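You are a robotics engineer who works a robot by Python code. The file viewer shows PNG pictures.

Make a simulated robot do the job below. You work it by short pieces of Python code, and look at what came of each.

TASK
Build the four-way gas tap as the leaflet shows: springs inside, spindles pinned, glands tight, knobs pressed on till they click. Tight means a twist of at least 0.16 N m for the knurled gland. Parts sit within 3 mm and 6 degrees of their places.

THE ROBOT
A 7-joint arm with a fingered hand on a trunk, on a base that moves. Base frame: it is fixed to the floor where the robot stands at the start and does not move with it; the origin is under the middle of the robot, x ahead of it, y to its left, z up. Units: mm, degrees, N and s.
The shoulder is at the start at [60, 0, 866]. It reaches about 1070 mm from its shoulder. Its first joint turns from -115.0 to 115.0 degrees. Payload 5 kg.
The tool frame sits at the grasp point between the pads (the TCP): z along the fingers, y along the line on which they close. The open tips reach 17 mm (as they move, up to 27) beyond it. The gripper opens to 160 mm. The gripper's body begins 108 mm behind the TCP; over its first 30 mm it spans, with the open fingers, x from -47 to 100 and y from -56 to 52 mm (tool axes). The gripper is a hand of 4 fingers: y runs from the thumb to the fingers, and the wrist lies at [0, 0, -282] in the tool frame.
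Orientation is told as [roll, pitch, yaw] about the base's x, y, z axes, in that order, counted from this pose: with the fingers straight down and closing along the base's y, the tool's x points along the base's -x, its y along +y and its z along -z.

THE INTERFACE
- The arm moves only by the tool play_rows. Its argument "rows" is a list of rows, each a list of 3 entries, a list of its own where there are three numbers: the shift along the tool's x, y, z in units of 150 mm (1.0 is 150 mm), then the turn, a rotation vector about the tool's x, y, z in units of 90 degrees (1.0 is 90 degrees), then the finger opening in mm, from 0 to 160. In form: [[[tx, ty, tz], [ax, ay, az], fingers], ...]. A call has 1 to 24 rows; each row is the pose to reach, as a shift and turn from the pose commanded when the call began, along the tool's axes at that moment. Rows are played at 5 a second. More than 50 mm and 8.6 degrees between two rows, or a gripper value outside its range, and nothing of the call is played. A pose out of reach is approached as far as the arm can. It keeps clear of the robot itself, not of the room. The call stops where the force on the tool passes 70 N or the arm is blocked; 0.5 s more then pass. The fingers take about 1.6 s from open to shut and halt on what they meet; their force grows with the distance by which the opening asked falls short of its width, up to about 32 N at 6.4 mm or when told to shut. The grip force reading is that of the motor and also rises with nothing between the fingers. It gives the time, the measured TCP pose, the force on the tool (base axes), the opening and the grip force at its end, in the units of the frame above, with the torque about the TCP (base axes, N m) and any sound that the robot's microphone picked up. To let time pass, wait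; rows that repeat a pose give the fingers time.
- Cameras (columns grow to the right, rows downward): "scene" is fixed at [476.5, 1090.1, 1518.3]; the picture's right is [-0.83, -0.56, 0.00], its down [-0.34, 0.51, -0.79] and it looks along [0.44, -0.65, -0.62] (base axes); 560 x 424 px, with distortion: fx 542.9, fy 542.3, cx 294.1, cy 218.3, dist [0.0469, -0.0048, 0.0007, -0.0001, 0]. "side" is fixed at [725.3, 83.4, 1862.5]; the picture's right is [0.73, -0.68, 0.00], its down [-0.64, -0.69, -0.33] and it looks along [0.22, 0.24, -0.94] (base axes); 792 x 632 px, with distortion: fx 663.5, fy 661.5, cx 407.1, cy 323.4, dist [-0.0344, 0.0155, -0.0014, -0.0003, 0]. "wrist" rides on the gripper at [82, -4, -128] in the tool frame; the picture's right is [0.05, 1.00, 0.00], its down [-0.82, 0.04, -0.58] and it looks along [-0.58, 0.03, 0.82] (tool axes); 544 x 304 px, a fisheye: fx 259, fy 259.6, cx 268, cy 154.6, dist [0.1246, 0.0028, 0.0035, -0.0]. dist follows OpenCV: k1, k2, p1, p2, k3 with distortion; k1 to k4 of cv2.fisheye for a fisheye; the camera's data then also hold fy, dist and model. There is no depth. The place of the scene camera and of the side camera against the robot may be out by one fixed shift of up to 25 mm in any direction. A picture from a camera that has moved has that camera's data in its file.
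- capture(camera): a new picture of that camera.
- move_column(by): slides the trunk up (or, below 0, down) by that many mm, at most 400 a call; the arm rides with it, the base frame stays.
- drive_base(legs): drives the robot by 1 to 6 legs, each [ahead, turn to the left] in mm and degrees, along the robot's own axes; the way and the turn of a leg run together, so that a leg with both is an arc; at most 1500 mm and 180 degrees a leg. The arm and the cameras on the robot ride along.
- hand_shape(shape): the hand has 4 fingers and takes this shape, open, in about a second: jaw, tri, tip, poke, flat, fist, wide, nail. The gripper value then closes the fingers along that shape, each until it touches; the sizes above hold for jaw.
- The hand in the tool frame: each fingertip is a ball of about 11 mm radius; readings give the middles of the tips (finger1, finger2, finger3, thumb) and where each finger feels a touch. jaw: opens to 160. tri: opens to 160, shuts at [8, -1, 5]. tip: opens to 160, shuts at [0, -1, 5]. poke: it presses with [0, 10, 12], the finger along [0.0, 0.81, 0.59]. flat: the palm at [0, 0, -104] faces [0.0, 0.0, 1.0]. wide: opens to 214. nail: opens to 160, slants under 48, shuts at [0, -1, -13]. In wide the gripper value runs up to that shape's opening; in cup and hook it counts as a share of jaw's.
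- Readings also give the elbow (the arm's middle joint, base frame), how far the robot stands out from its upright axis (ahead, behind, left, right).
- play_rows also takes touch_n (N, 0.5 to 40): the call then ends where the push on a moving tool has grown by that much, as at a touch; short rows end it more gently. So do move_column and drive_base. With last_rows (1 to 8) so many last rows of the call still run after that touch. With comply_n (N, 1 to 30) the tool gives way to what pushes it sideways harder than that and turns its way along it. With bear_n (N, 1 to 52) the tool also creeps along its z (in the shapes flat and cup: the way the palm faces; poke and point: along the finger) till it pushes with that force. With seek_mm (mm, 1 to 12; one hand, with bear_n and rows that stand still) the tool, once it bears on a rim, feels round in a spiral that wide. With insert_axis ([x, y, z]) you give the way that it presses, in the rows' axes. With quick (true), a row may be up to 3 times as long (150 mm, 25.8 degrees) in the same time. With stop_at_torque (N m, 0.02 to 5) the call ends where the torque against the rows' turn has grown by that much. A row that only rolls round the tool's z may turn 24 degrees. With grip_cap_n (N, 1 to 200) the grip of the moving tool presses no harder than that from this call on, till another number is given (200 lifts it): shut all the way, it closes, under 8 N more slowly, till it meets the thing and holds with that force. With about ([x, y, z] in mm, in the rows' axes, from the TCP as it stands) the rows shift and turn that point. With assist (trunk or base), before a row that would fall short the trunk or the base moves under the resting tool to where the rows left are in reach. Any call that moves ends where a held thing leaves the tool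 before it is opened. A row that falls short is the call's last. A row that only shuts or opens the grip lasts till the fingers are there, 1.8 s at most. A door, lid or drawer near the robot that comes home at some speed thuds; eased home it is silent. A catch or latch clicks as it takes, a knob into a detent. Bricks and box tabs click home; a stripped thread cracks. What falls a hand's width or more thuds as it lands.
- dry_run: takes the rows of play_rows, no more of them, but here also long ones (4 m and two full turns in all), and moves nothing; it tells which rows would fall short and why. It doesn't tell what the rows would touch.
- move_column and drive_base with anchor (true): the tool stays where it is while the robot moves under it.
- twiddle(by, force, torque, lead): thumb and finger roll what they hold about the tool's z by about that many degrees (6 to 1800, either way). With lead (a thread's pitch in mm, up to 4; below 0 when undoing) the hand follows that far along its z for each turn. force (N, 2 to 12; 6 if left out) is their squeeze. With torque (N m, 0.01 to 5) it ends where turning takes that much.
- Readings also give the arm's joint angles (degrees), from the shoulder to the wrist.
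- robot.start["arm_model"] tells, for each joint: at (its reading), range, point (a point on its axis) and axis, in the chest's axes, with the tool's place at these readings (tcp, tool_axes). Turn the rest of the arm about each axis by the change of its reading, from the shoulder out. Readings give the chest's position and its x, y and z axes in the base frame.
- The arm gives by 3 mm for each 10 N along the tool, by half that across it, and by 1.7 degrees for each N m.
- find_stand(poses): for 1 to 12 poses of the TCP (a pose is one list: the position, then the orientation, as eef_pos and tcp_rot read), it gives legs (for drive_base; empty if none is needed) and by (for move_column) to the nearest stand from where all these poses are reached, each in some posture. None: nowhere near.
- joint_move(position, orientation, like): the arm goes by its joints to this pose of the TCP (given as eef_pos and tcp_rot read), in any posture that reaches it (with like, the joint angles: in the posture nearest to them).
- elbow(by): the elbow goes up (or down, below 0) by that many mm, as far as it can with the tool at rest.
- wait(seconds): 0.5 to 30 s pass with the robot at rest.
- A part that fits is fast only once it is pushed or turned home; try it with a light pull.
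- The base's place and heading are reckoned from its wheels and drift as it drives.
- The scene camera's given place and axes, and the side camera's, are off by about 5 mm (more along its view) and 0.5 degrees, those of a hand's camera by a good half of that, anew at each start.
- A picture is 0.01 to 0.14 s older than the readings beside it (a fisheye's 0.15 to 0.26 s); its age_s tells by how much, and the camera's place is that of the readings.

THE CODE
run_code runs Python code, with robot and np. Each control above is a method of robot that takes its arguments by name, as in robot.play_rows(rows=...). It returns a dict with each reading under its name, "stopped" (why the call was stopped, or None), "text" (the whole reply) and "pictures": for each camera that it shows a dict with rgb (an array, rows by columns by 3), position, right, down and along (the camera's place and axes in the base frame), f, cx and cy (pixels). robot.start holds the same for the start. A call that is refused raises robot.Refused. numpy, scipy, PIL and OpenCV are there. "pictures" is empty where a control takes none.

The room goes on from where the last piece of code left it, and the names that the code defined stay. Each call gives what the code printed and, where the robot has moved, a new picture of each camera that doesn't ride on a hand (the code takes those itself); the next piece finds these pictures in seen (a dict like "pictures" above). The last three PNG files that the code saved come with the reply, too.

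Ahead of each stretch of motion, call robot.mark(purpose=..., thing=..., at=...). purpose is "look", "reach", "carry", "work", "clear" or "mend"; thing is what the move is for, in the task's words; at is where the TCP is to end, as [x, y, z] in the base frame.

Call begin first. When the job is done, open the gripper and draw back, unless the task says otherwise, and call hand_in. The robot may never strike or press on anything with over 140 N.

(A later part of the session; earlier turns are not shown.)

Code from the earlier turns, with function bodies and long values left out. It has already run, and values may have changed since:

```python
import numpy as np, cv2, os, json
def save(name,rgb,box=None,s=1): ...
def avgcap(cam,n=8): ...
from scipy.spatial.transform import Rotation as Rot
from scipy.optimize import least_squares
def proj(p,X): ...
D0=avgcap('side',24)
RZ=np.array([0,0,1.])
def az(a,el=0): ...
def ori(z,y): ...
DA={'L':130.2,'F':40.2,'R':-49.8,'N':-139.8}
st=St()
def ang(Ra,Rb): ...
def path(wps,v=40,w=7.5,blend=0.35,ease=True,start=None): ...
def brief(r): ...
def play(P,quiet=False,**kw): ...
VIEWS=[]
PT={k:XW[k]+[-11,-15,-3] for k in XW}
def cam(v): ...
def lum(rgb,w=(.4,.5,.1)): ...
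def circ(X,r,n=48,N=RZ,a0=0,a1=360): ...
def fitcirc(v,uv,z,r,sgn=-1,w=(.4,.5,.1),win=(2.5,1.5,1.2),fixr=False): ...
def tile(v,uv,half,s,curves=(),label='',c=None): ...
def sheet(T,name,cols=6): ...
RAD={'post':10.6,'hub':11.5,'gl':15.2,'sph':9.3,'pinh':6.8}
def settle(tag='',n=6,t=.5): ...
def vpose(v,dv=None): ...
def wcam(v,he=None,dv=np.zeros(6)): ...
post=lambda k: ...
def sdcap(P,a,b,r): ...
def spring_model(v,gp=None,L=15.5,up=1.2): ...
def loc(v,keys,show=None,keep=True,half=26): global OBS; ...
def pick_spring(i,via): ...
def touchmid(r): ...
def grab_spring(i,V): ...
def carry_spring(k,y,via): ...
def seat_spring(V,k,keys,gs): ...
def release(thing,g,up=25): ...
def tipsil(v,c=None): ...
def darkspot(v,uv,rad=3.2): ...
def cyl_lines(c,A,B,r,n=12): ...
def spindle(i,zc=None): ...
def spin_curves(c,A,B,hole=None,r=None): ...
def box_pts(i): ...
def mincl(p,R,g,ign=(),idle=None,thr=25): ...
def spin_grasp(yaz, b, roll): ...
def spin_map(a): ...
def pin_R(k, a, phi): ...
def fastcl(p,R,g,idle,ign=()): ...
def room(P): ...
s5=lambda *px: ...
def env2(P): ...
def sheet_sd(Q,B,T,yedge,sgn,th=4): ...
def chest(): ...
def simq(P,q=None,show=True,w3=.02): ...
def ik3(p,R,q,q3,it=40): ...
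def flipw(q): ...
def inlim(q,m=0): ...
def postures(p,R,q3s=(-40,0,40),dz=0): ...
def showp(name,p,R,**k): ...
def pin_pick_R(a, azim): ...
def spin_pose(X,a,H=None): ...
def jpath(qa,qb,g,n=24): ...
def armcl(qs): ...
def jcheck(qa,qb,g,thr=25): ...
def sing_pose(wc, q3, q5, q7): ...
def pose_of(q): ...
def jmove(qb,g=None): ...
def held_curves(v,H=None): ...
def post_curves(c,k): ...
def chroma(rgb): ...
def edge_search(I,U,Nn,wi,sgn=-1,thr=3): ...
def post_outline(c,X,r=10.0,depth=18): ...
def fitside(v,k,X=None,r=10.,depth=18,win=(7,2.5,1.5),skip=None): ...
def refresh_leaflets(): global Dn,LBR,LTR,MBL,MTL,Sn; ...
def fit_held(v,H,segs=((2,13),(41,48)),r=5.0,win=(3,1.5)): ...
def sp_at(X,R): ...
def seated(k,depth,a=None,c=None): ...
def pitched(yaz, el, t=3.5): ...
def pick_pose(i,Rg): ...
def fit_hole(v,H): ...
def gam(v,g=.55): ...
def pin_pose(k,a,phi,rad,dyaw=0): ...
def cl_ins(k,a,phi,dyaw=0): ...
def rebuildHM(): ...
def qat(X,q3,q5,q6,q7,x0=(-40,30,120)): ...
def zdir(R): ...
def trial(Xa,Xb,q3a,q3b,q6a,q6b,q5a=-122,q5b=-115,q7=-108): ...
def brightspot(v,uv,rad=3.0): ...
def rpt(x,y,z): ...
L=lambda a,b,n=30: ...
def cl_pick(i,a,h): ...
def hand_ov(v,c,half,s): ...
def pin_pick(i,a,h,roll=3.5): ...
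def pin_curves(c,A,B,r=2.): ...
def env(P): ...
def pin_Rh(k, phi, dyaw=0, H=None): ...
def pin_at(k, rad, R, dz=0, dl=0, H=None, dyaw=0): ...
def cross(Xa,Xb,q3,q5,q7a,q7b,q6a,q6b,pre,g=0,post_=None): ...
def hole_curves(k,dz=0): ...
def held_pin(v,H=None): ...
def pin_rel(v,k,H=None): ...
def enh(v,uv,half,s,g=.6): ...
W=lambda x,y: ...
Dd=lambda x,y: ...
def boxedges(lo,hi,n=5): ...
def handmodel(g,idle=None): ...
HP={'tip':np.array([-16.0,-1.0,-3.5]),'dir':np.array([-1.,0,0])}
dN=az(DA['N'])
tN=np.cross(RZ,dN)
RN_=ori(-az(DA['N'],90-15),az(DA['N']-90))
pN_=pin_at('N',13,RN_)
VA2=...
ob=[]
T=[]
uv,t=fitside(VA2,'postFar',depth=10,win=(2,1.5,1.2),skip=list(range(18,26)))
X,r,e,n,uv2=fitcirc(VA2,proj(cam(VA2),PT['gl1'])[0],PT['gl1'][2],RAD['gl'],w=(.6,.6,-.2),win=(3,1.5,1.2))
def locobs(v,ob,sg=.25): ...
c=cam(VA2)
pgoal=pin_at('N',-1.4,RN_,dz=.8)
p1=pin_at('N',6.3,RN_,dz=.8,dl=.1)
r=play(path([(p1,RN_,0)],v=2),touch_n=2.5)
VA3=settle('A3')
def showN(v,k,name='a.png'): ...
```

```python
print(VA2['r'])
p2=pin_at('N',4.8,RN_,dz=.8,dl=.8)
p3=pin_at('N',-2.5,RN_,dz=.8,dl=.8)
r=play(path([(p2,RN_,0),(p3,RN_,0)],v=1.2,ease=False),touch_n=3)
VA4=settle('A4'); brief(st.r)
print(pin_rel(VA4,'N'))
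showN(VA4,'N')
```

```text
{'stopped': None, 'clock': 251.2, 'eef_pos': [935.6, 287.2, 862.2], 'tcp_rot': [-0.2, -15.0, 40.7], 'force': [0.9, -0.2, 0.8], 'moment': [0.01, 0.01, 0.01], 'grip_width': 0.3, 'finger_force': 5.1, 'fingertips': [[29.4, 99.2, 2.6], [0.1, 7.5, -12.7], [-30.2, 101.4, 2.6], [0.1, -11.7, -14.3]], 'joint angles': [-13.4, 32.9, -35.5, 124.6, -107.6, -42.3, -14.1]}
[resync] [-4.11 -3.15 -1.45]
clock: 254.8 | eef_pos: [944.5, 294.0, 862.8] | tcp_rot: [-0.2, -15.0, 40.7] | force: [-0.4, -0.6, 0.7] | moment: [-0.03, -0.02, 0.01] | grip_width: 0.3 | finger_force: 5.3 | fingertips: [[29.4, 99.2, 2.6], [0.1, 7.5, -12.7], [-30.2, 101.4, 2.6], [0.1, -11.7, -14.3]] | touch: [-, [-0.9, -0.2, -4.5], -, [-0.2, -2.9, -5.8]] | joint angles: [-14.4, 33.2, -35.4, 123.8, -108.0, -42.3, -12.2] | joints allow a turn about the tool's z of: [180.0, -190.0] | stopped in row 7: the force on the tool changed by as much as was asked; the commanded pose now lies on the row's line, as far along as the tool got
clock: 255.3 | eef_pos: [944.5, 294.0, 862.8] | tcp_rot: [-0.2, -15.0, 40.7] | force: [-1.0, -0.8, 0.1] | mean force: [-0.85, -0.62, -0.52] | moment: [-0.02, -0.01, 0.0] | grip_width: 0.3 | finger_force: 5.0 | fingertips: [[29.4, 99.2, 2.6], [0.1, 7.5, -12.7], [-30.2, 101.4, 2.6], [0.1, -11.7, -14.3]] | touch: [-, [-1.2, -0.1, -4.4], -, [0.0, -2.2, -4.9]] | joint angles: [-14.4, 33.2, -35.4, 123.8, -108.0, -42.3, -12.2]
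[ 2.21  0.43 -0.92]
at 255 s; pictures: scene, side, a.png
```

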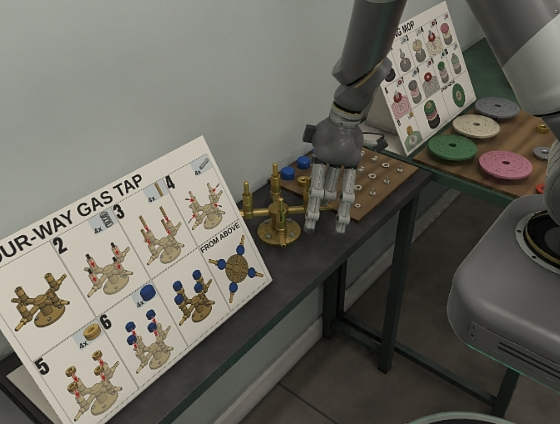

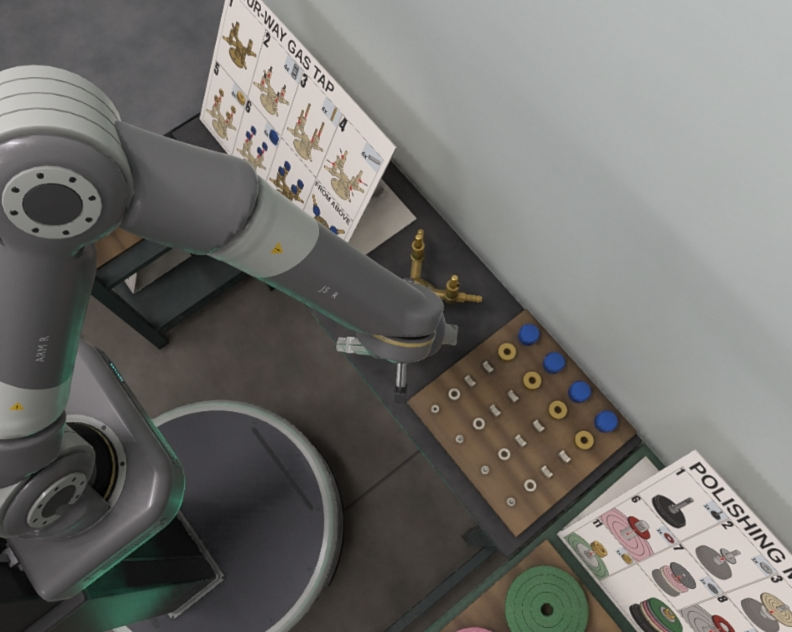

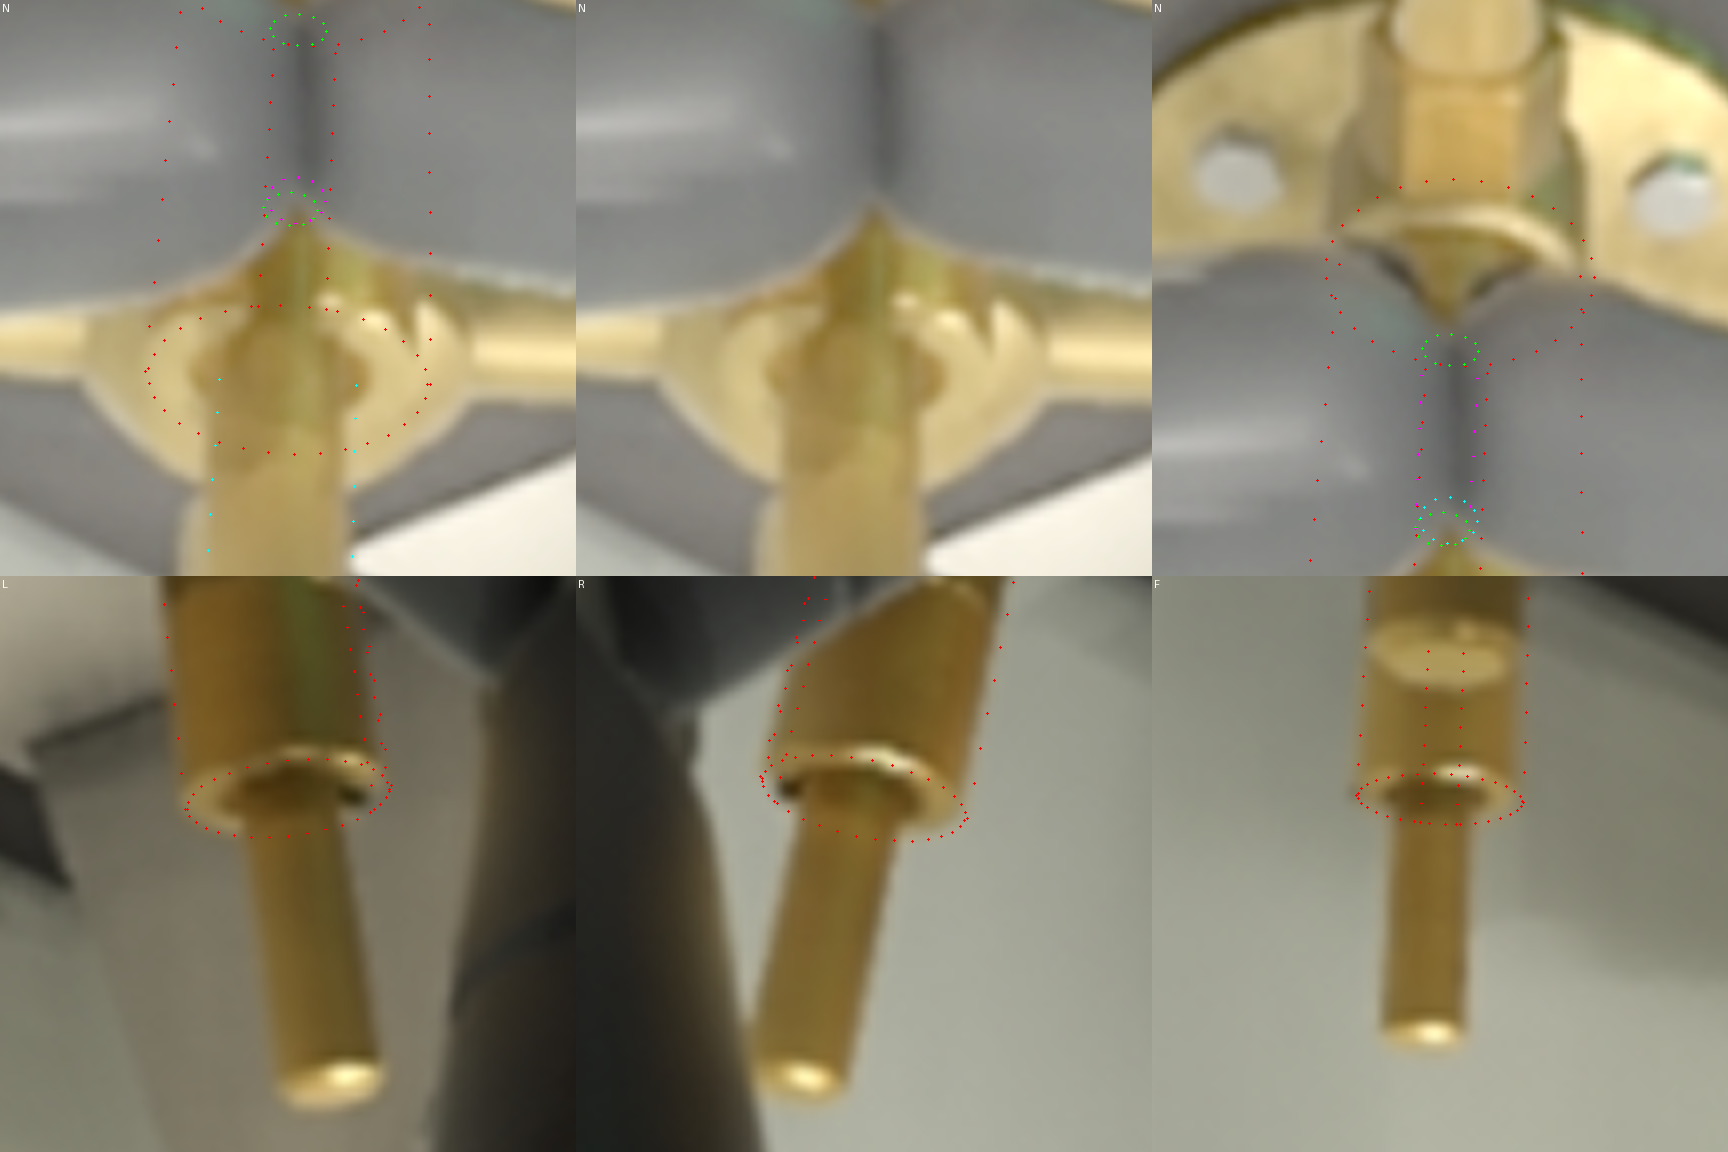

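```python
st.p=pin_at('N',2.2,RN_,.8,.8); st.R=RN_
p3=pin_at('N',-3.2,RN_,dz=.6,dl=.6)
r=play(path([(p3,RN_,0)],v=1.0,ease=False),touch_n=8)
VA5=settle('A5'); brief(st.r)
print(pin_rel(VA5,'N'))
showN(VA5,'N')
```

```text
[resync] [-3.11 -2.95 -1.35]
clock: 257.2 | eef_pos: [945.9, 294.8, 862.7] | tcp_rot: [-0.2, -14.9, 40.7] | force: [-3.0, -1.4, -0.4] | moment: [0.01, 0.01, 0.02] | grip_width: 0.3 | finger_force: 4.9 | fingertips: [[29.4, 99.2, 2.6], [0.1, 7.5, -12.7], [-30.2, 101.4, 2.6], [0.1, -11.7, -14.3]] | touch: [-, [-1.0, -0.3, -5.3], -, [-0.7, -3.4, -5.2]] | joint angles: [-14.5, 33.3, -35.3, 123.7, -107.9, -42.3, -12.0] | joints allow a turn about the tool's z of: [180.0, -190.0] | stopped in row 6: the force on the tool changed by as much as was asked; the commanded pose now lies on the row's line, as far along as the tool got
clock: 257.7 | eef_pos: [944.1, 296.6, 864.0] | tcp_rot: [-0.3, -14.9, 40.7] | force: [-3.5, -2.1, -2.6] | mean force: [-2.14, -1.62, -0.8] | moment: [0.01, -0.01, 0.04] | grip_width: 0.3 | finger_force: 4.8 | fingertips: [[29.4, 99.2, 2.6], [0.1, 7.5, -12.7], [-30.2, 101.4, 2.6], [0.1, -11.7, -14.3]] | touch: [-, [-0.1, 0.1, -5.0], -, [0.0, -2.1, -5.0]] | joint angles: [-14.7, 33.2, -35.4, 123.8, -108.1, -42.2, -11.9]
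[ 1.02 -1.04  0.54]
at 258 s; pictures: scene, side, a.png
```

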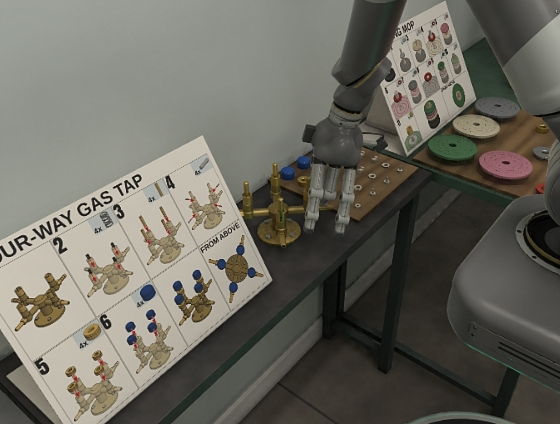

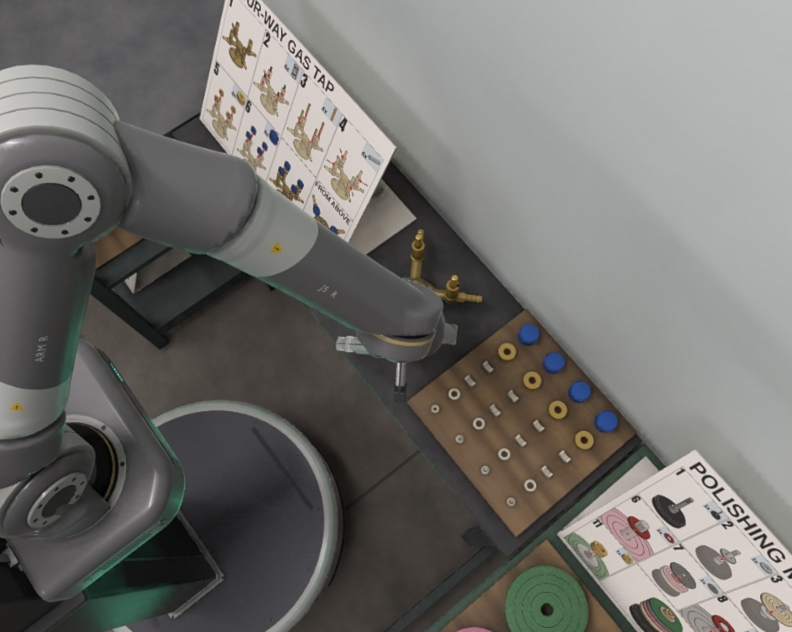

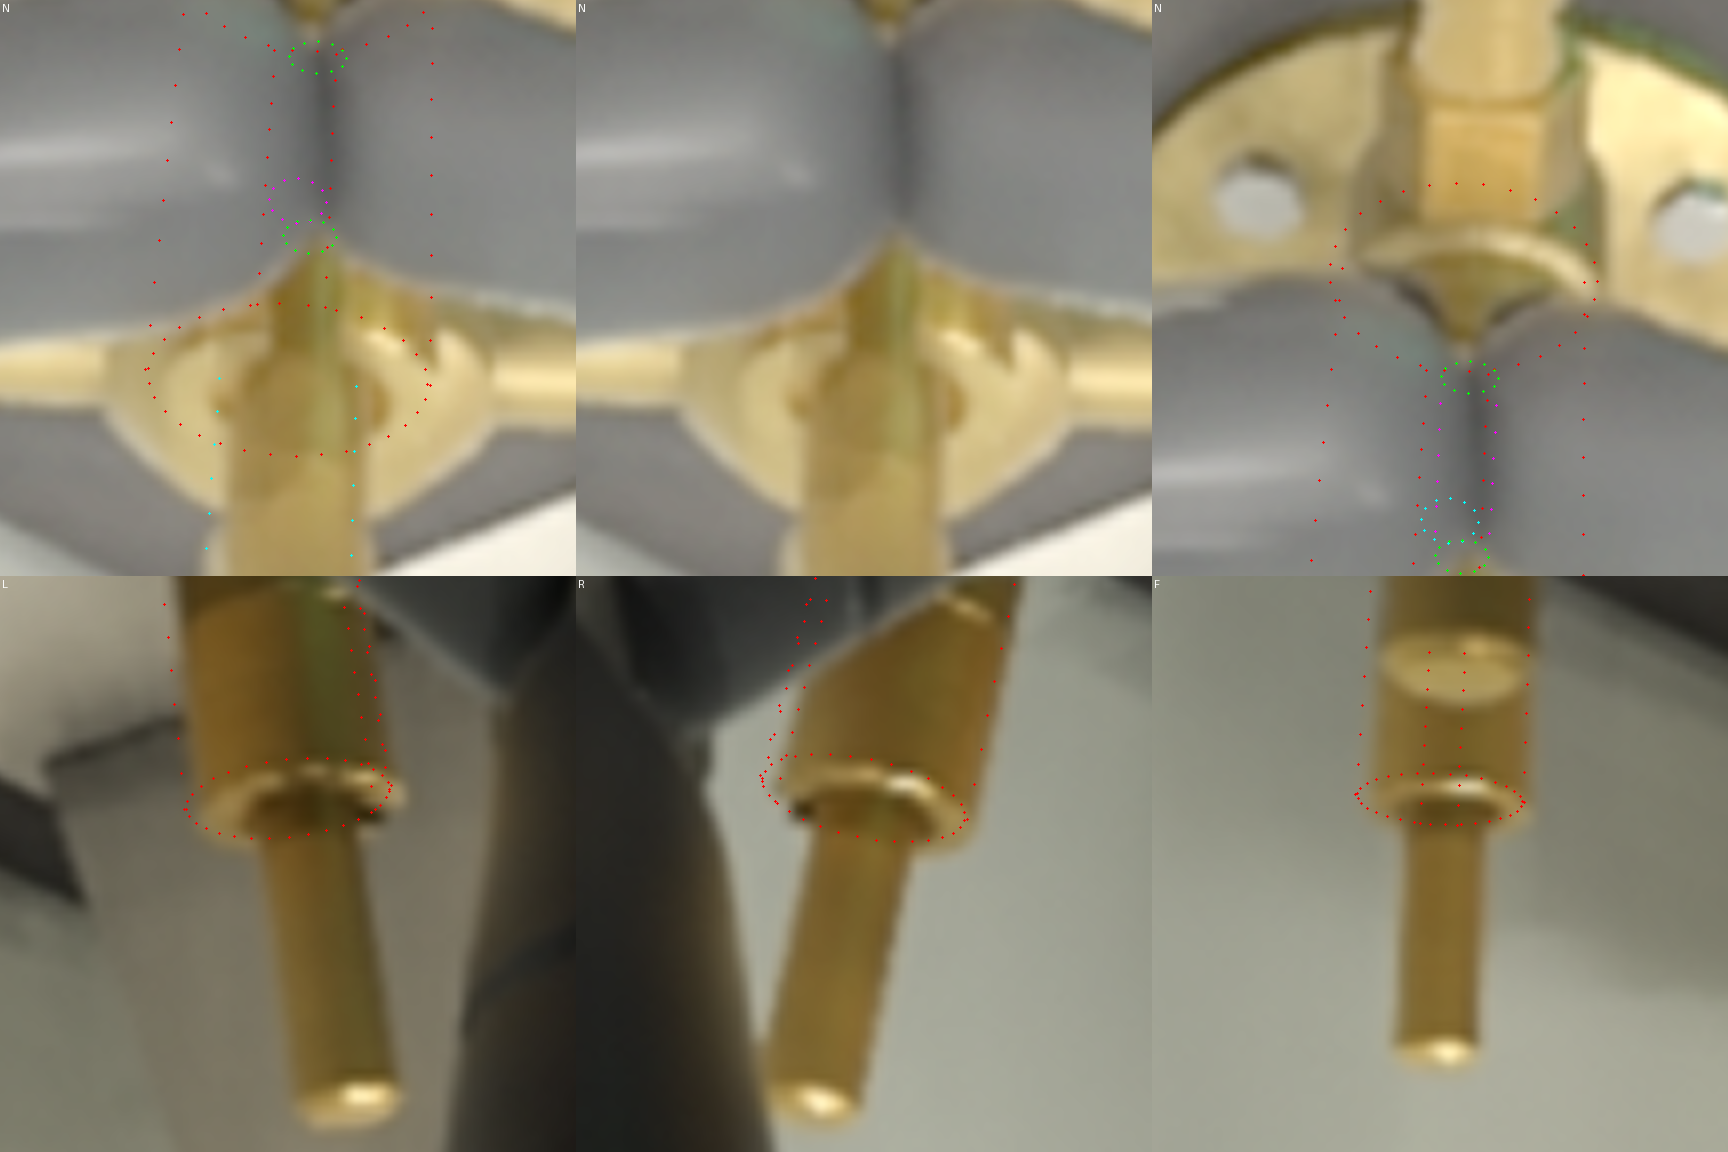

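```python
def match(v0,v1,uv0,uv1,h=9):
    A=lum(v0['rgb'],(.3,.59,.11)).astype(np.float32); B=lum(v1['rgb'],(.3,.59,.11)).astype(np.float32)
    xs,ys=np.meshgrid(np.arange(-h,h+1.),np.arange(-h,h+1.))
    g=lambda I,u: cv2.remap(I,(xs+u[0]).astype(np.float32),(ys+u[1]).astype(np.float32),cv2.INTER_CUBIC)
    a=g(A,uv0); a=(a-a.mean())/a.std()
    def f(u):
        b=g(B,u); return ((b-b.mean())/b.std()-a).ravel()
    best=min(((dx,dy) for dx in np.arange(-4,4.1,1) for dy in np.arange(-4,4.1,1)),key=lambda d:(f(uv1+d)**2).sum())
    s=least_squares(f,uv1+best,diff_step=None,x_scale=1,jac=lambda u: np.stack([(f(u+[.25,0])-f(u-[.25,0]))/.5,(f(u+[0,.25])-f(u-[0,.25]))/.5],1))
    return s.x,np.sqrt(np.mean(s.fun**2))
def reg(v0,v1,X,h=9,rs=.1):
    c0=cam(v0); c1=wcam(v1,None,np.zeros(6)); U=[];XX=[]
    for x in X:
        u0=proj(c0,x)[0]; u1=proj(c1,x)[0]
        if min(u0[0],u1[0],u0[1],u1[1])<h+2 or max(u0[0],u1[0])>543-h or max(u0[1],u1[1])>303-h: continue
        u,e=match(v0,v1,u0,u1,h)
        if e<.45: U.append(u); XX.append(x)
    U=np.array(U);XX=np.array(XX)
    s=least_squares(lambda dv: np.r_[dv/[1,1,1,rs,rs,rs],((proj(wcam(v1,None,dv),XX)-U)/.1).ravel()],np.zeros(6),loss='soft_l1'); v1['dv']=s.x
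    print(v1['tag'],len(U),'dv',s.x,'rms',np.sqrt(np.mean(s.fun[6:]**2))*.1)
XN=[post(k) for k in 'LRF']+[post(k)+[0,0,30] for k in 'LRF']+[PT['gl1'],PT['knob1'],PT['bc3'],post('N')+dN*50-[0,0,45.3],PT['gl2'],PT['knob2']]
VA3['dv']=np.r_[-tN*.35+[0,0,.5],0,0,0]
for v in (VA2,VA4,VA5):
    reg(VA3,v,XN)
for v in (VA2,VA3,VA4,VA5): print(v['tag'],pin_rel(v,'N'))
T=[tile(gam(v),np.array([261,141.]),12,16,[],v['tag']) for v in (VA2,VA3,VA4,VA5)]+[tile(gam(v),np.array([260,167.]),12,16,[],v['tag']) for v in (VA2,VA3,VA4,VA5)]
sheet(T,'a.png',4)
```

```text
hovNpin 8 dv [-0.19 -0.52  0.24 -0.   -0.01 -0.06] rms 0.09310054311680493
A4 10 dv [-0.92  0.07  1.31  0.03  0.01 -0.03] rms 0.12189541166469586
A5 8 dv [-0.17 -1.45 -0.75  0.12  0.01 -0.08] rms 0.06356482350810184
hovNpin [13.85  0.02 -0.72]
A3 [ 7.78 -0.85  0.  ]
A4 [ 2.87 -0.2   0.39]
A5 [ 2.09 -0.   -0.2 ]
at 258 s; pictures: a.png
```

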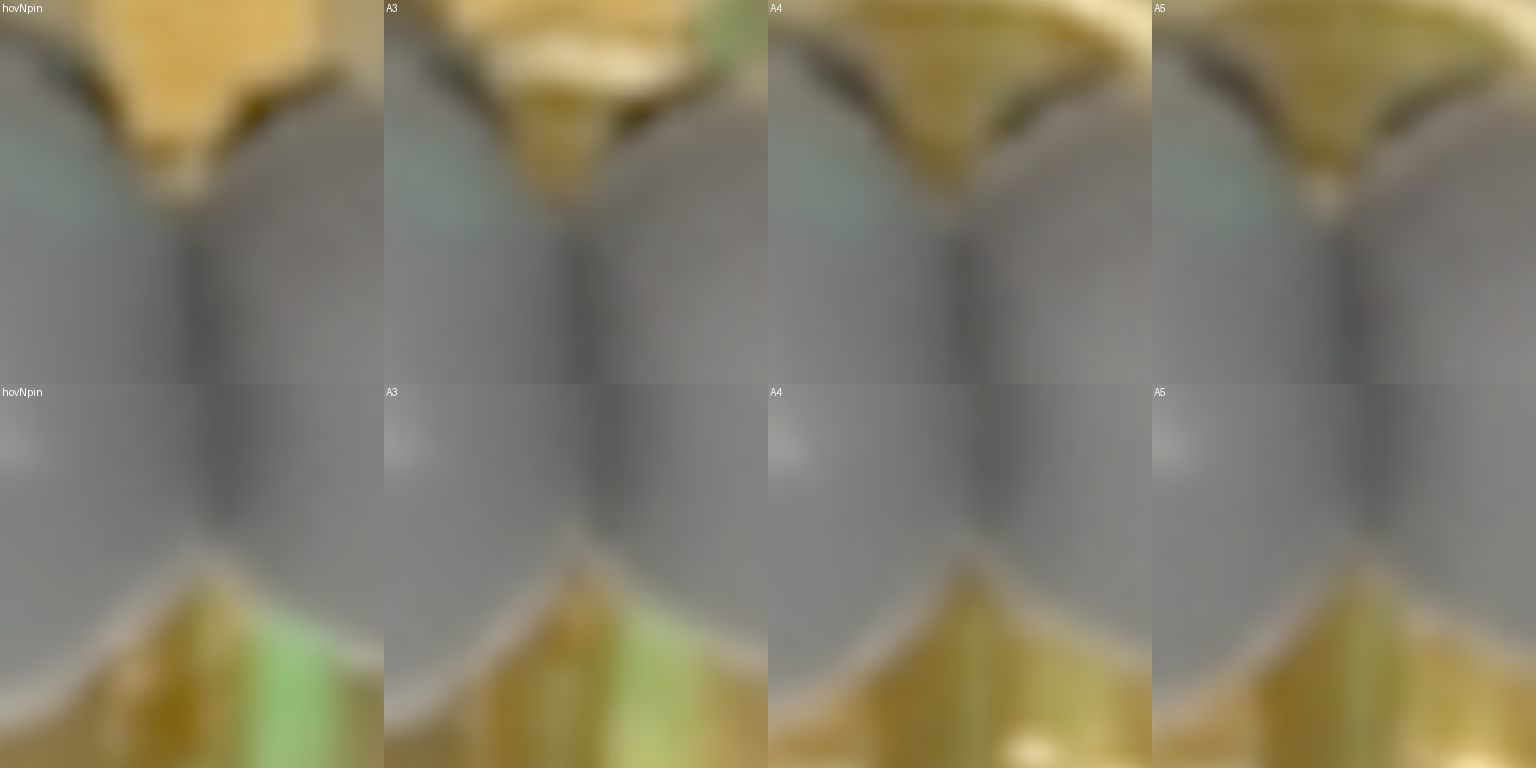

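```python
Xt=post('N')+[0,0,30]
def topedge(v,Xt):
    c=cam(v); uv=proj(c,Xt)[0]; return uv
T=[]
for v in (VA2,VA3,VA4,VA5):
    c=cam(v); uv=proj(c,Xt)[0]
    J=np.stack([(proj(c,Xt+e*.5)[0]-proj(c,Xt-e*.5)[0]) for e in (dN,tN,RZ)],1)
    u,e=match(VA3,v,proj(cam(VA3),Xt)[0],uv,7)
    print(v['tag'],'shift px',u-uv,round(e,2),'J',J.round(2).tolist())
    T.append(tile(gam(v,.7),uv,18,12,[circ(Xt,4.9,24),circ(post('F'),10,24)],v['tag']))
for v in (VA2,VA3,VA4,VA5):
    c=cam(v); uv=proj(c,post('N'))[0]
    T.append(tile(gam(v,.8),uv,18,12,[circ(post('N'),9.75,24),circ(post('N'),4.9,24)],v['tag']))
sheet(T,'a.png',4)
r=robot.capture(camera='wrist'); print([k for k in r.keys()]); print(r['text'][:600])
```

```text
hovNpin shift px [0.06 0.19] 0.22 J [[0.03, -1.83, -0.08], [-0.62, -0.08, 1.74]]
A3 shift px [0. 0.] 0.0 J [[0.03, -1.89, -0.09], [-0.67, -0.09, 1.79]]
A4 shift px [1.63 2.65] 0.52 J [[0.04, -1.95, -0.08], [-0.72, -0.09, 1.83]]
A5 shift px [1.57 2.01] 0.35 J [[0.04, -1.96, -0.08], [-0.72, -0.09, 1.85]]
['stopped', 'text', 'taken', 'pictures']
taken
at 258 s; pictures: a.png
```

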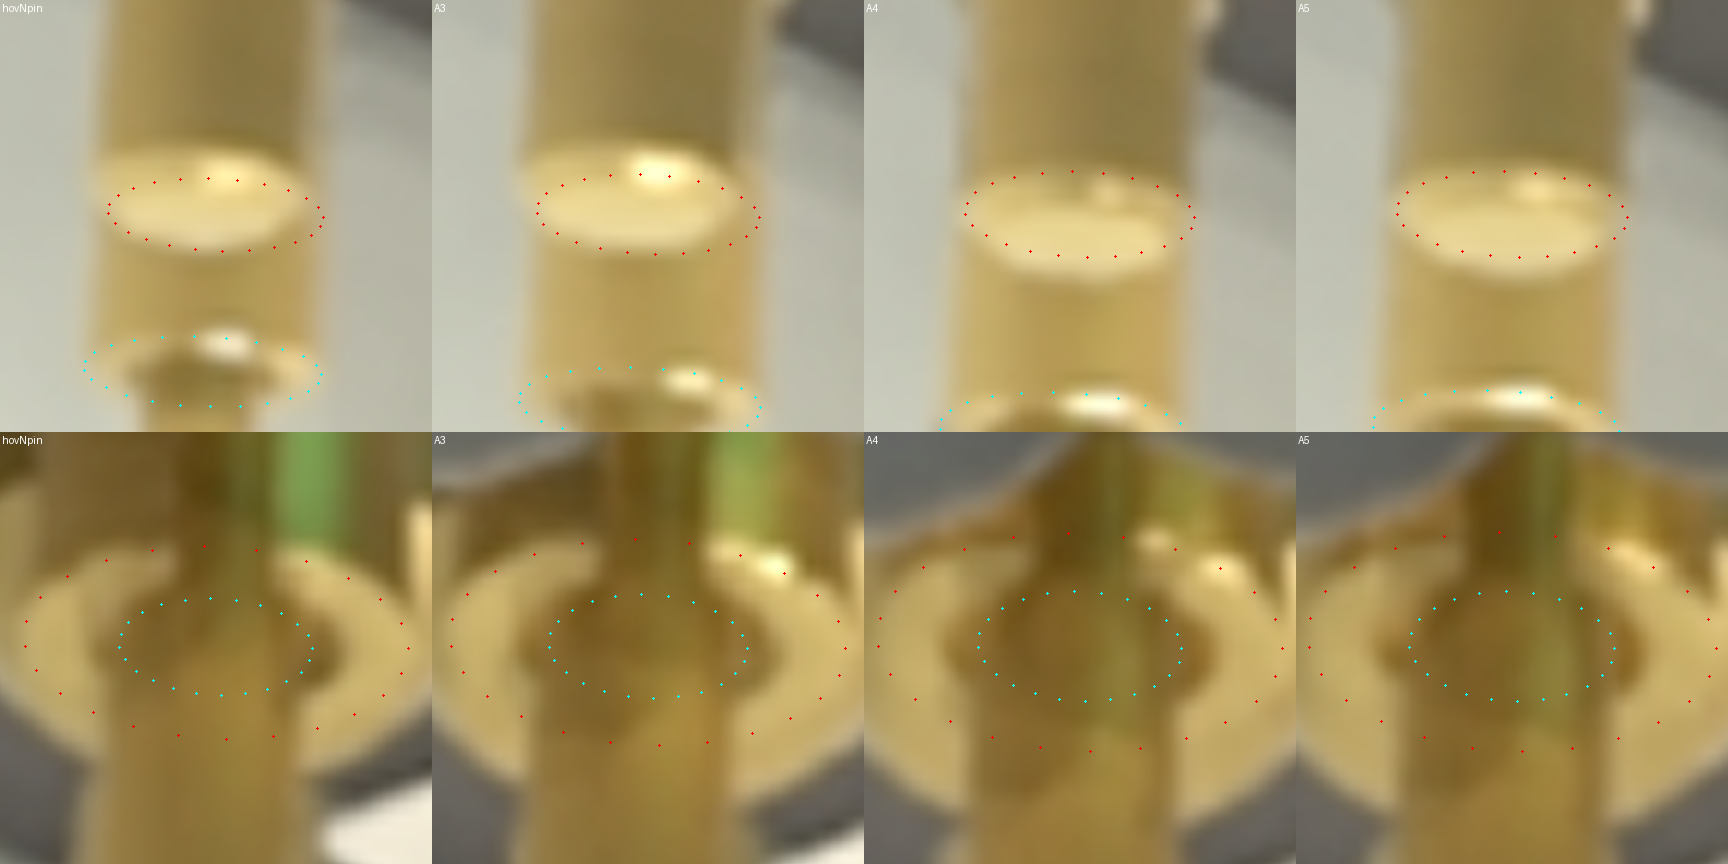

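```python
print(RN_@HP['dir'], RN_)
import linecache
ks=[k for k in linecache.cache if k.startswith('<')]
print(len(ks),ks[-14:])
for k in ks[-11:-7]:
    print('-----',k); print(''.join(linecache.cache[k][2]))
```

```text
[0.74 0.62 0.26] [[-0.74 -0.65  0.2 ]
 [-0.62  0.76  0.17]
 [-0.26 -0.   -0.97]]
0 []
at 258 s; pictures: none, as the robot has not moved
```

```python
st.p=pin_at('N',1.5,RN_,.7,.7); st.R=RN_
r=play(path([(st.p+[0,0,4.6],RN_,0)],v=1.2,ease=False))
VA6=settle('A6'); brief(st.r)
reg(VA3,VA6,XN); print(pin_rel(VA6,'N'))
def look3(v,k='N'):
    c=cam(v); Xt=post(k)+[0,0,30]; uv=proj(c,Xt)[0]
    return [tile(gam(v,.7),uv,18,12,[circ(Xt,4.9,24)],v['tag']),tile(gam(v),np.array([261,141.]),18,12,[],v['tag']),tile(gam(v),np.array([260,172.]),18,12,hole_curves(k),v['tag'])]
sheet(look3(VA5)+look3(VA6),'a.png',3)
```

```text
err [-0.49  0.46 -1.25] 0.51
clock: 258.9 | eef_pos: [945.0, 295.1, 867.5] | tcp_rot: [-0.2, -14.9, 40.7] | force: [-3.7, -3.4, -2.0] | moment: [0.03, -0.01, -0.04] | grip_width: 0.3 | finger_force: 5.0 | fingertips: [[29.4, 99.2, 2.6], [0.1, 7.5, -12.7], [-30.2, 101.4, 2.6], [0.1, -11.7, -14.3]] | touch: [-, [-1.9, 0.1, -5.3], -, [-1.1, -3.2, -5.2]] | joint angles: [-15.0, 32.7, -35.8, 123.7, -108.7, -42.6, -11.0] | joints allow a turn about the tool's z of: [180.0, -190.0]
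clock: 259.5 | eef_pos: [945.0, 295.2, 867.6] | tcp_rot: [-0.2, -14.9, 40.7] | force: [-2.8, -3.3, -0.2] | mean force: [-3.44, -2.79, -0.84] | moment: [0.01, 0.0, -0.02] | grip_width: 0.3 | finger_force: 5.2 | fingertips: [[29.4, 99.2, 2.6], [0.1, 7.5, -12.7], [-30.2, 101.4, 2.6], [0.1, -11.7, -14.3]] | touch: [-, [-1.1, -1.0, -5.3], -, [-1.5, -3.4, -4.6]] | joint angles: [-15.0, 32.7, -35.9, 123.7, -108.7, -42.6, -11.0]
A6 10 dv [-0.69 -0.24  0.9   0.09  0.05 -0.1 ] rms 0.21098931330581203
[ 2.04 -0.63  4.64]
at 260 s; pictures: scene, side, a.png
```

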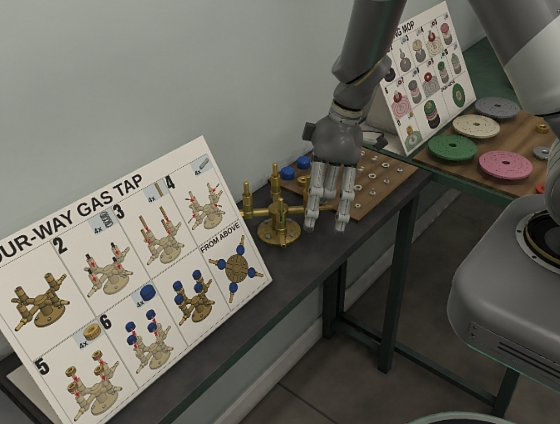

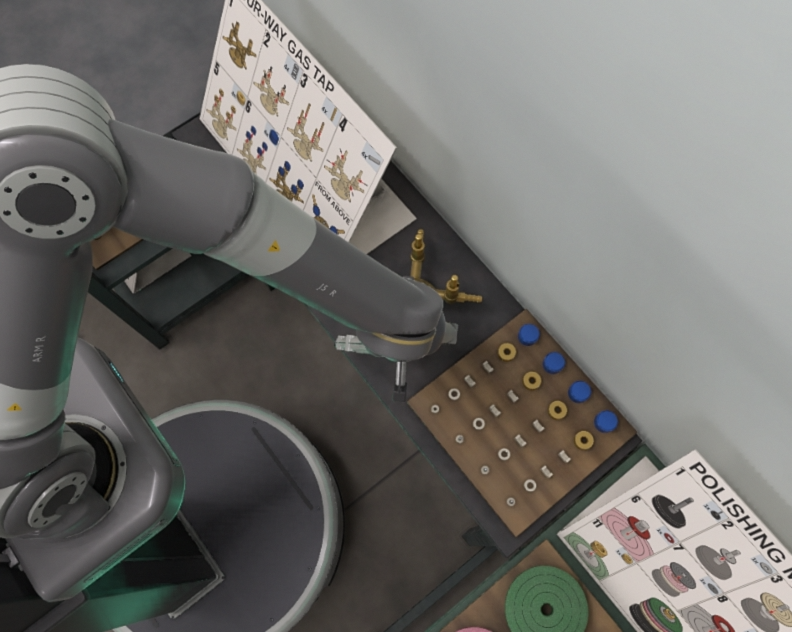

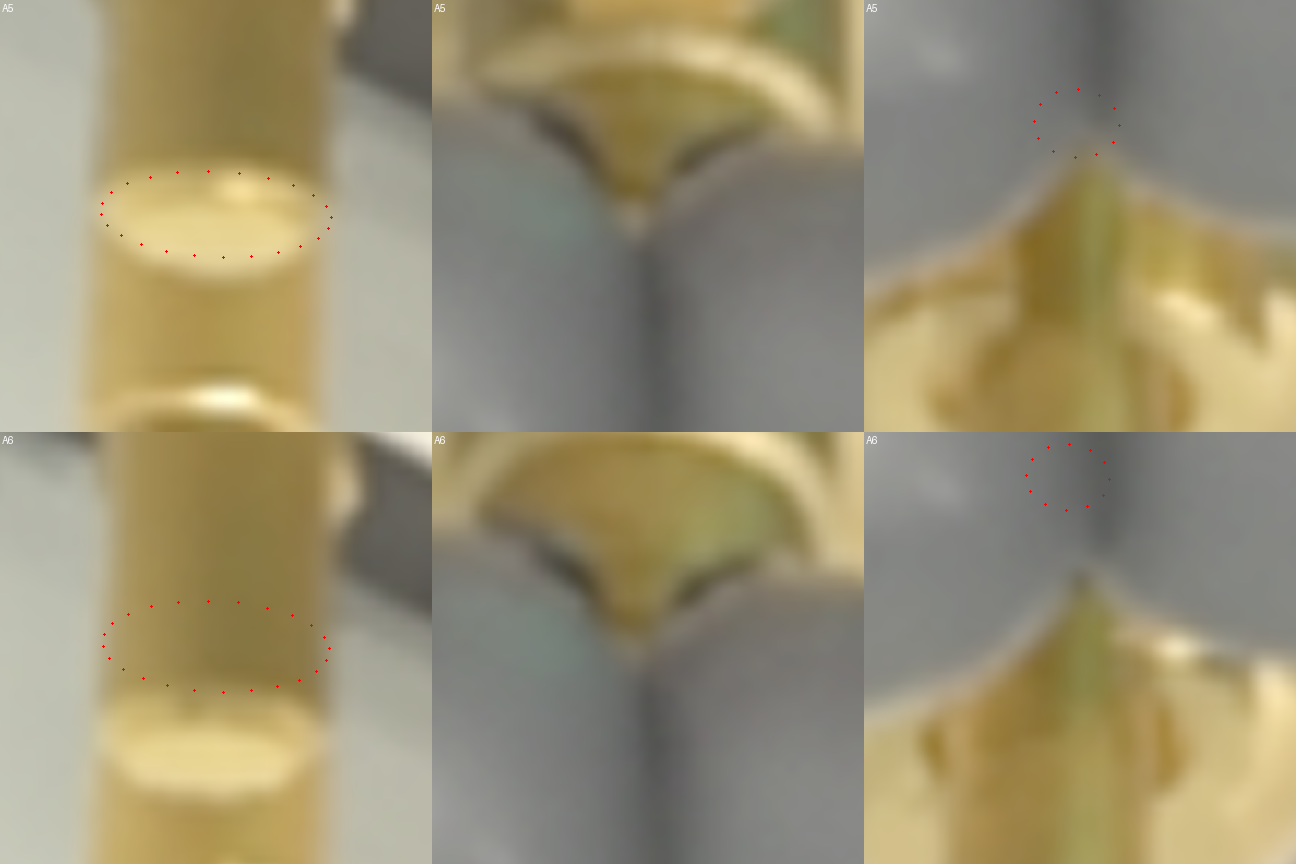

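```python
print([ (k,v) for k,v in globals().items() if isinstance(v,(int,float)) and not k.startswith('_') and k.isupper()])
def RNl(l): return ori(-az(DA['N'],90-l),az(DA['N']-90))
print(ang(RNl(15),RN_), st.p-pin_at('N',1.5,RN_,5.3,.7))
R1=RNl(7); p1=pin_at('N',0.7,R1,9.3,1.0)
P=[(pin_at('N',1.5-.8*t,RNl(15-8*t),5.3+4*t,.7+.3*t),RNl(15-8*t),0) for t in (.12,.3,.5,.7,.88,1)]
r=play(P)
VA7=settle('A7'); brief(st.r)
reg(VA6,VA7,XN); print(pin_rel(VA7,'N'))
def look4(v,k='N',lift=0):
    c=cam(v); Xt=post(k)+[0,0,30+lift]; uv=proj(c,Xt)[0]
    return [tile(gam(v,.7),uv,18,12,[circ(Xt,4.9,24)],v['tag']),tile(gam(v),np.array([261,141.]),18,12,[],v['tag']),tile(gam(v),np.array([260,172.]),18,12,hole_curves(k,lift)+[circ(post(k),9.75,32)],v['tag'])]
sheet(look4(VA6,lift=4.3)+look4(VA7,lift=8.3),'a.png',3)
```

```text
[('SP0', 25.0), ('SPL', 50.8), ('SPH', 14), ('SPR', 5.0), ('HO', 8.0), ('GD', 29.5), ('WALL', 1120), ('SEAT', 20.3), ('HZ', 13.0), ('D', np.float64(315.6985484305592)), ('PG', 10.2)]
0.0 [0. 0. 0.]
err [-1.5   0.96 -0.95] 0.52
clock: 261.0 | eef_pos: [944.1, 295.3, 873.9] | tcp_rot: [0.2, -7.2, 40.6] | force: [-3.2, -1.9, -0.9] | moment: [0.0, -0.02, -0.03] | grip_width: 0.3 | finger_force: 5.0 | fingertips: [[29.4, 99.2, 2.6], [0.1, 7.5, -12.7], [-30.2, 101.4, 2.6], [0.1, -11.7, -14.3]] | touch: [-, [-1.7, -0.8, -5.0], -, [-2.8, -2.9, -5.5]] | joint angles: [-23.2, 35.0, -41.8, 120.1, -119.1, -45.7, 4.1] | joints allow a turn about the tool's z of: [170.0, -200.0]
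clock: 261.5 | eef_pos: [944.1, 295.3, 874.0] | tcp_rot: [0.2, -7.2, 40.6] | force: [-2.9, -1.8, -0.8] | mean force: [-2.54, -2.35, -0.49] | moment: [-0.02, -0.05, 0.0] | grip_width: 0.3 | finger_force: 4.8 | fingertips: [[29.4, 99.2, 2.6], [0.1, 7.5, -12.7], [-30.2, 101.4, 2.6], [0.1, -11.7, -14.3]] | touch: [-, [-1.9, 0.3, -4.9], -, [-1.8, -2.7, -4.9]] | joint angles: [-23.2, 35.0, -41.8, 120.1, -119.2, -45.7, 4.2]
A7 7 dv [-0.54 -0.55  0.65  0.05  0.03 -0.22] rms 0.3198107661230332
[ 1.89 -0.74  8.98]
at 261 s; pictures: scene, side, a.png
```

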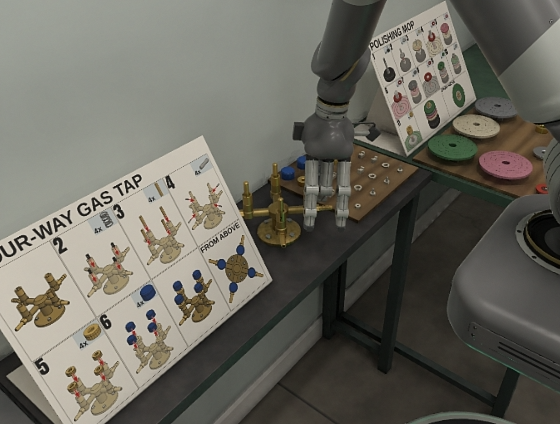

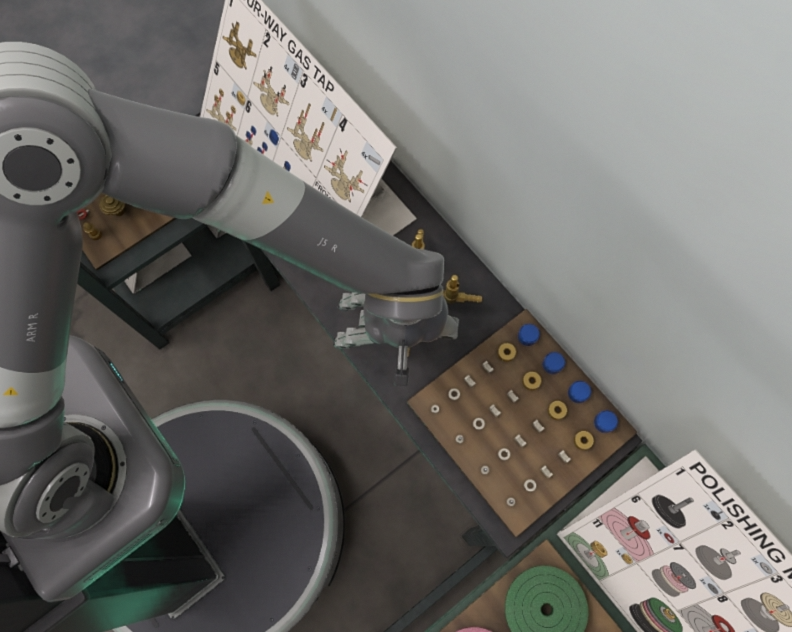

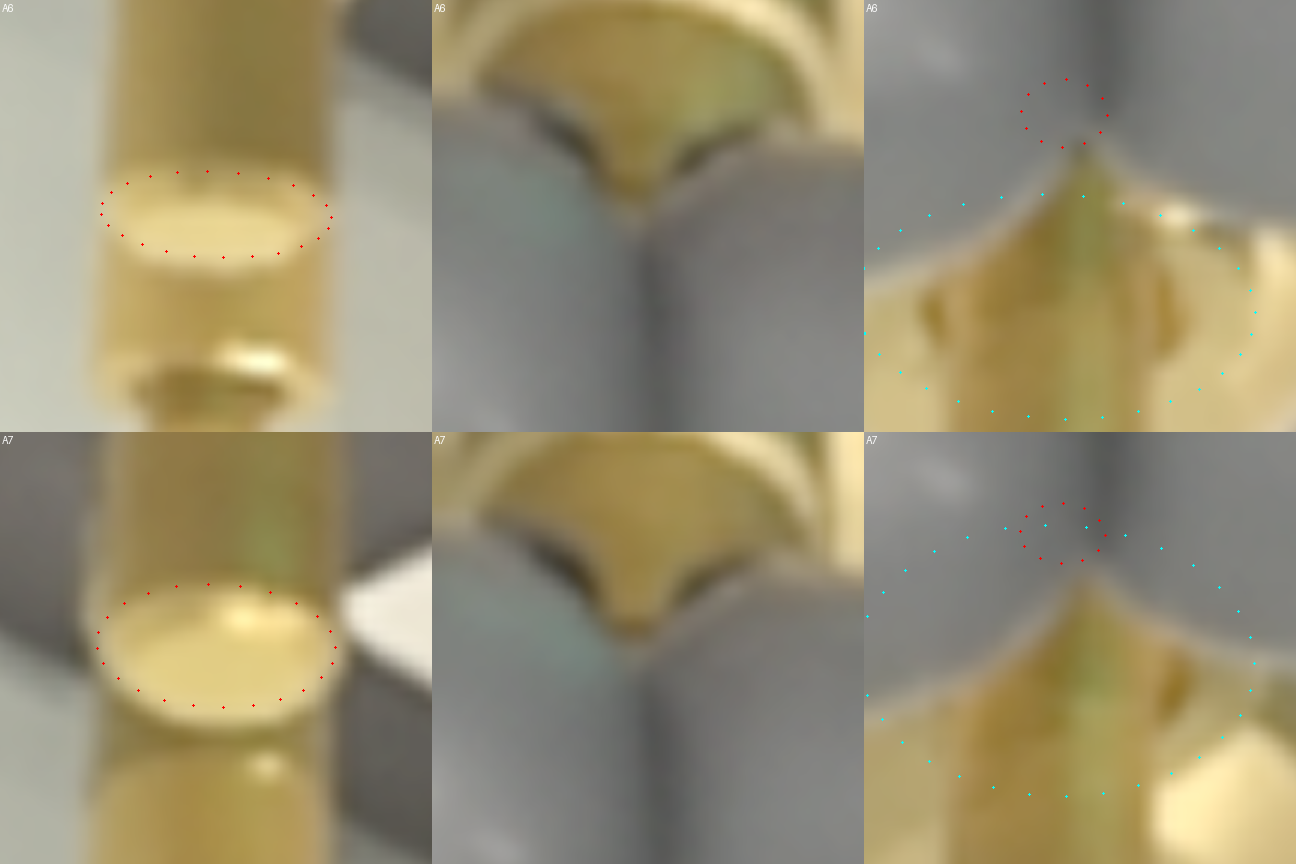

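```python
S_=avgcap('scene',30); D_=avgcap('side',30)
save('s.png',S_['rgb'],box=(30,150,280,424),s=6)
save('d.png',D0['rgb'],box=(200,0,420,260),s=6)
print([(i,v.get('tag')) for i,v in enumerate(VIEWS)])
```

```text
[(0, 'pass tap'), (1, 'pass tap'), (2, 'pass tap b'), (3, 'pass tap c'), (4, 'over spr1'), (5, 'spr1 near'), (6, 'spr1 grip'), (7, 'spr1 over F'), (8, 'spr1 in F'), (9, 'after spr1'), (10, 'spr2 near'), (11, 'spr over L'), (12, 'spr in L'), (13, 'spr3 near'), (14, 'spr over R'), (15, 'spr in R'), (16, 'spr4 near'), (17, 'spr over N'), (18, 'spr in N'), (19, 'after spr4'), (20, 'sp4 near'), (21, 'sp4 grip'), (22, 'sp4 over N'), (23, 'sp4 in N'), (24, 'sp4 released'), (25, 'N regrip'), (26, 'N regripped'), (27, 'sp4 over F'), (28, 'sp4 in F'), (29, 'sp3 near'), (30, 'sp3 grip'), (31, 'hovN3'), (32, 'inN3'), (33, 'relN3'), (34, 'regN3'), (35, 'gripN3'), (36, 'hovR'), (37, 'inR'), (38, 'hovS2'), (39, 'gripS2'), (40, 'slipS2'), (41, 'gripS2b'), (42, 'hovN2'), (43, 'relN2'), (44, 'relN2'), (45, 'hovS1'), (46, 'gripS1'), (47, 'liftS1'), (48, 'hovL'), (49, 'relL'), (50, 'hovP1'), (51, 'atP1'), (52, 'gripP1'), (53, 'liftP1'), (54, 'hovRpin'), (55, 'inRpin'), (56, 'inRpin2'), (57, 'inRpin2b'), (58, 'backR1'), (59, 'backR2'), (60, 'mid'), (61, 'overCup'), (62, 'inCup'), (63, 'reCup'), (64, 'reGrip'), (65, 'reLift'), (66, 'lost'), (67, 'lost2'), (68, 'lost3'), (69, 'nail14'), (70, 'overFlat'), (71, 'nailGrip'), (72, 'nailLift'), (73, 'flat2'), (74, 'flat3'), (75, 'flat4'), (76, 'nailLift2'), (77, 'hovNpin'), (78, 'A3'), (79, 'A4'), (80, 'A5'), (81, 'A6'), (82, 'A7')]
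at 261 s; pictures: s.png, d.png
```

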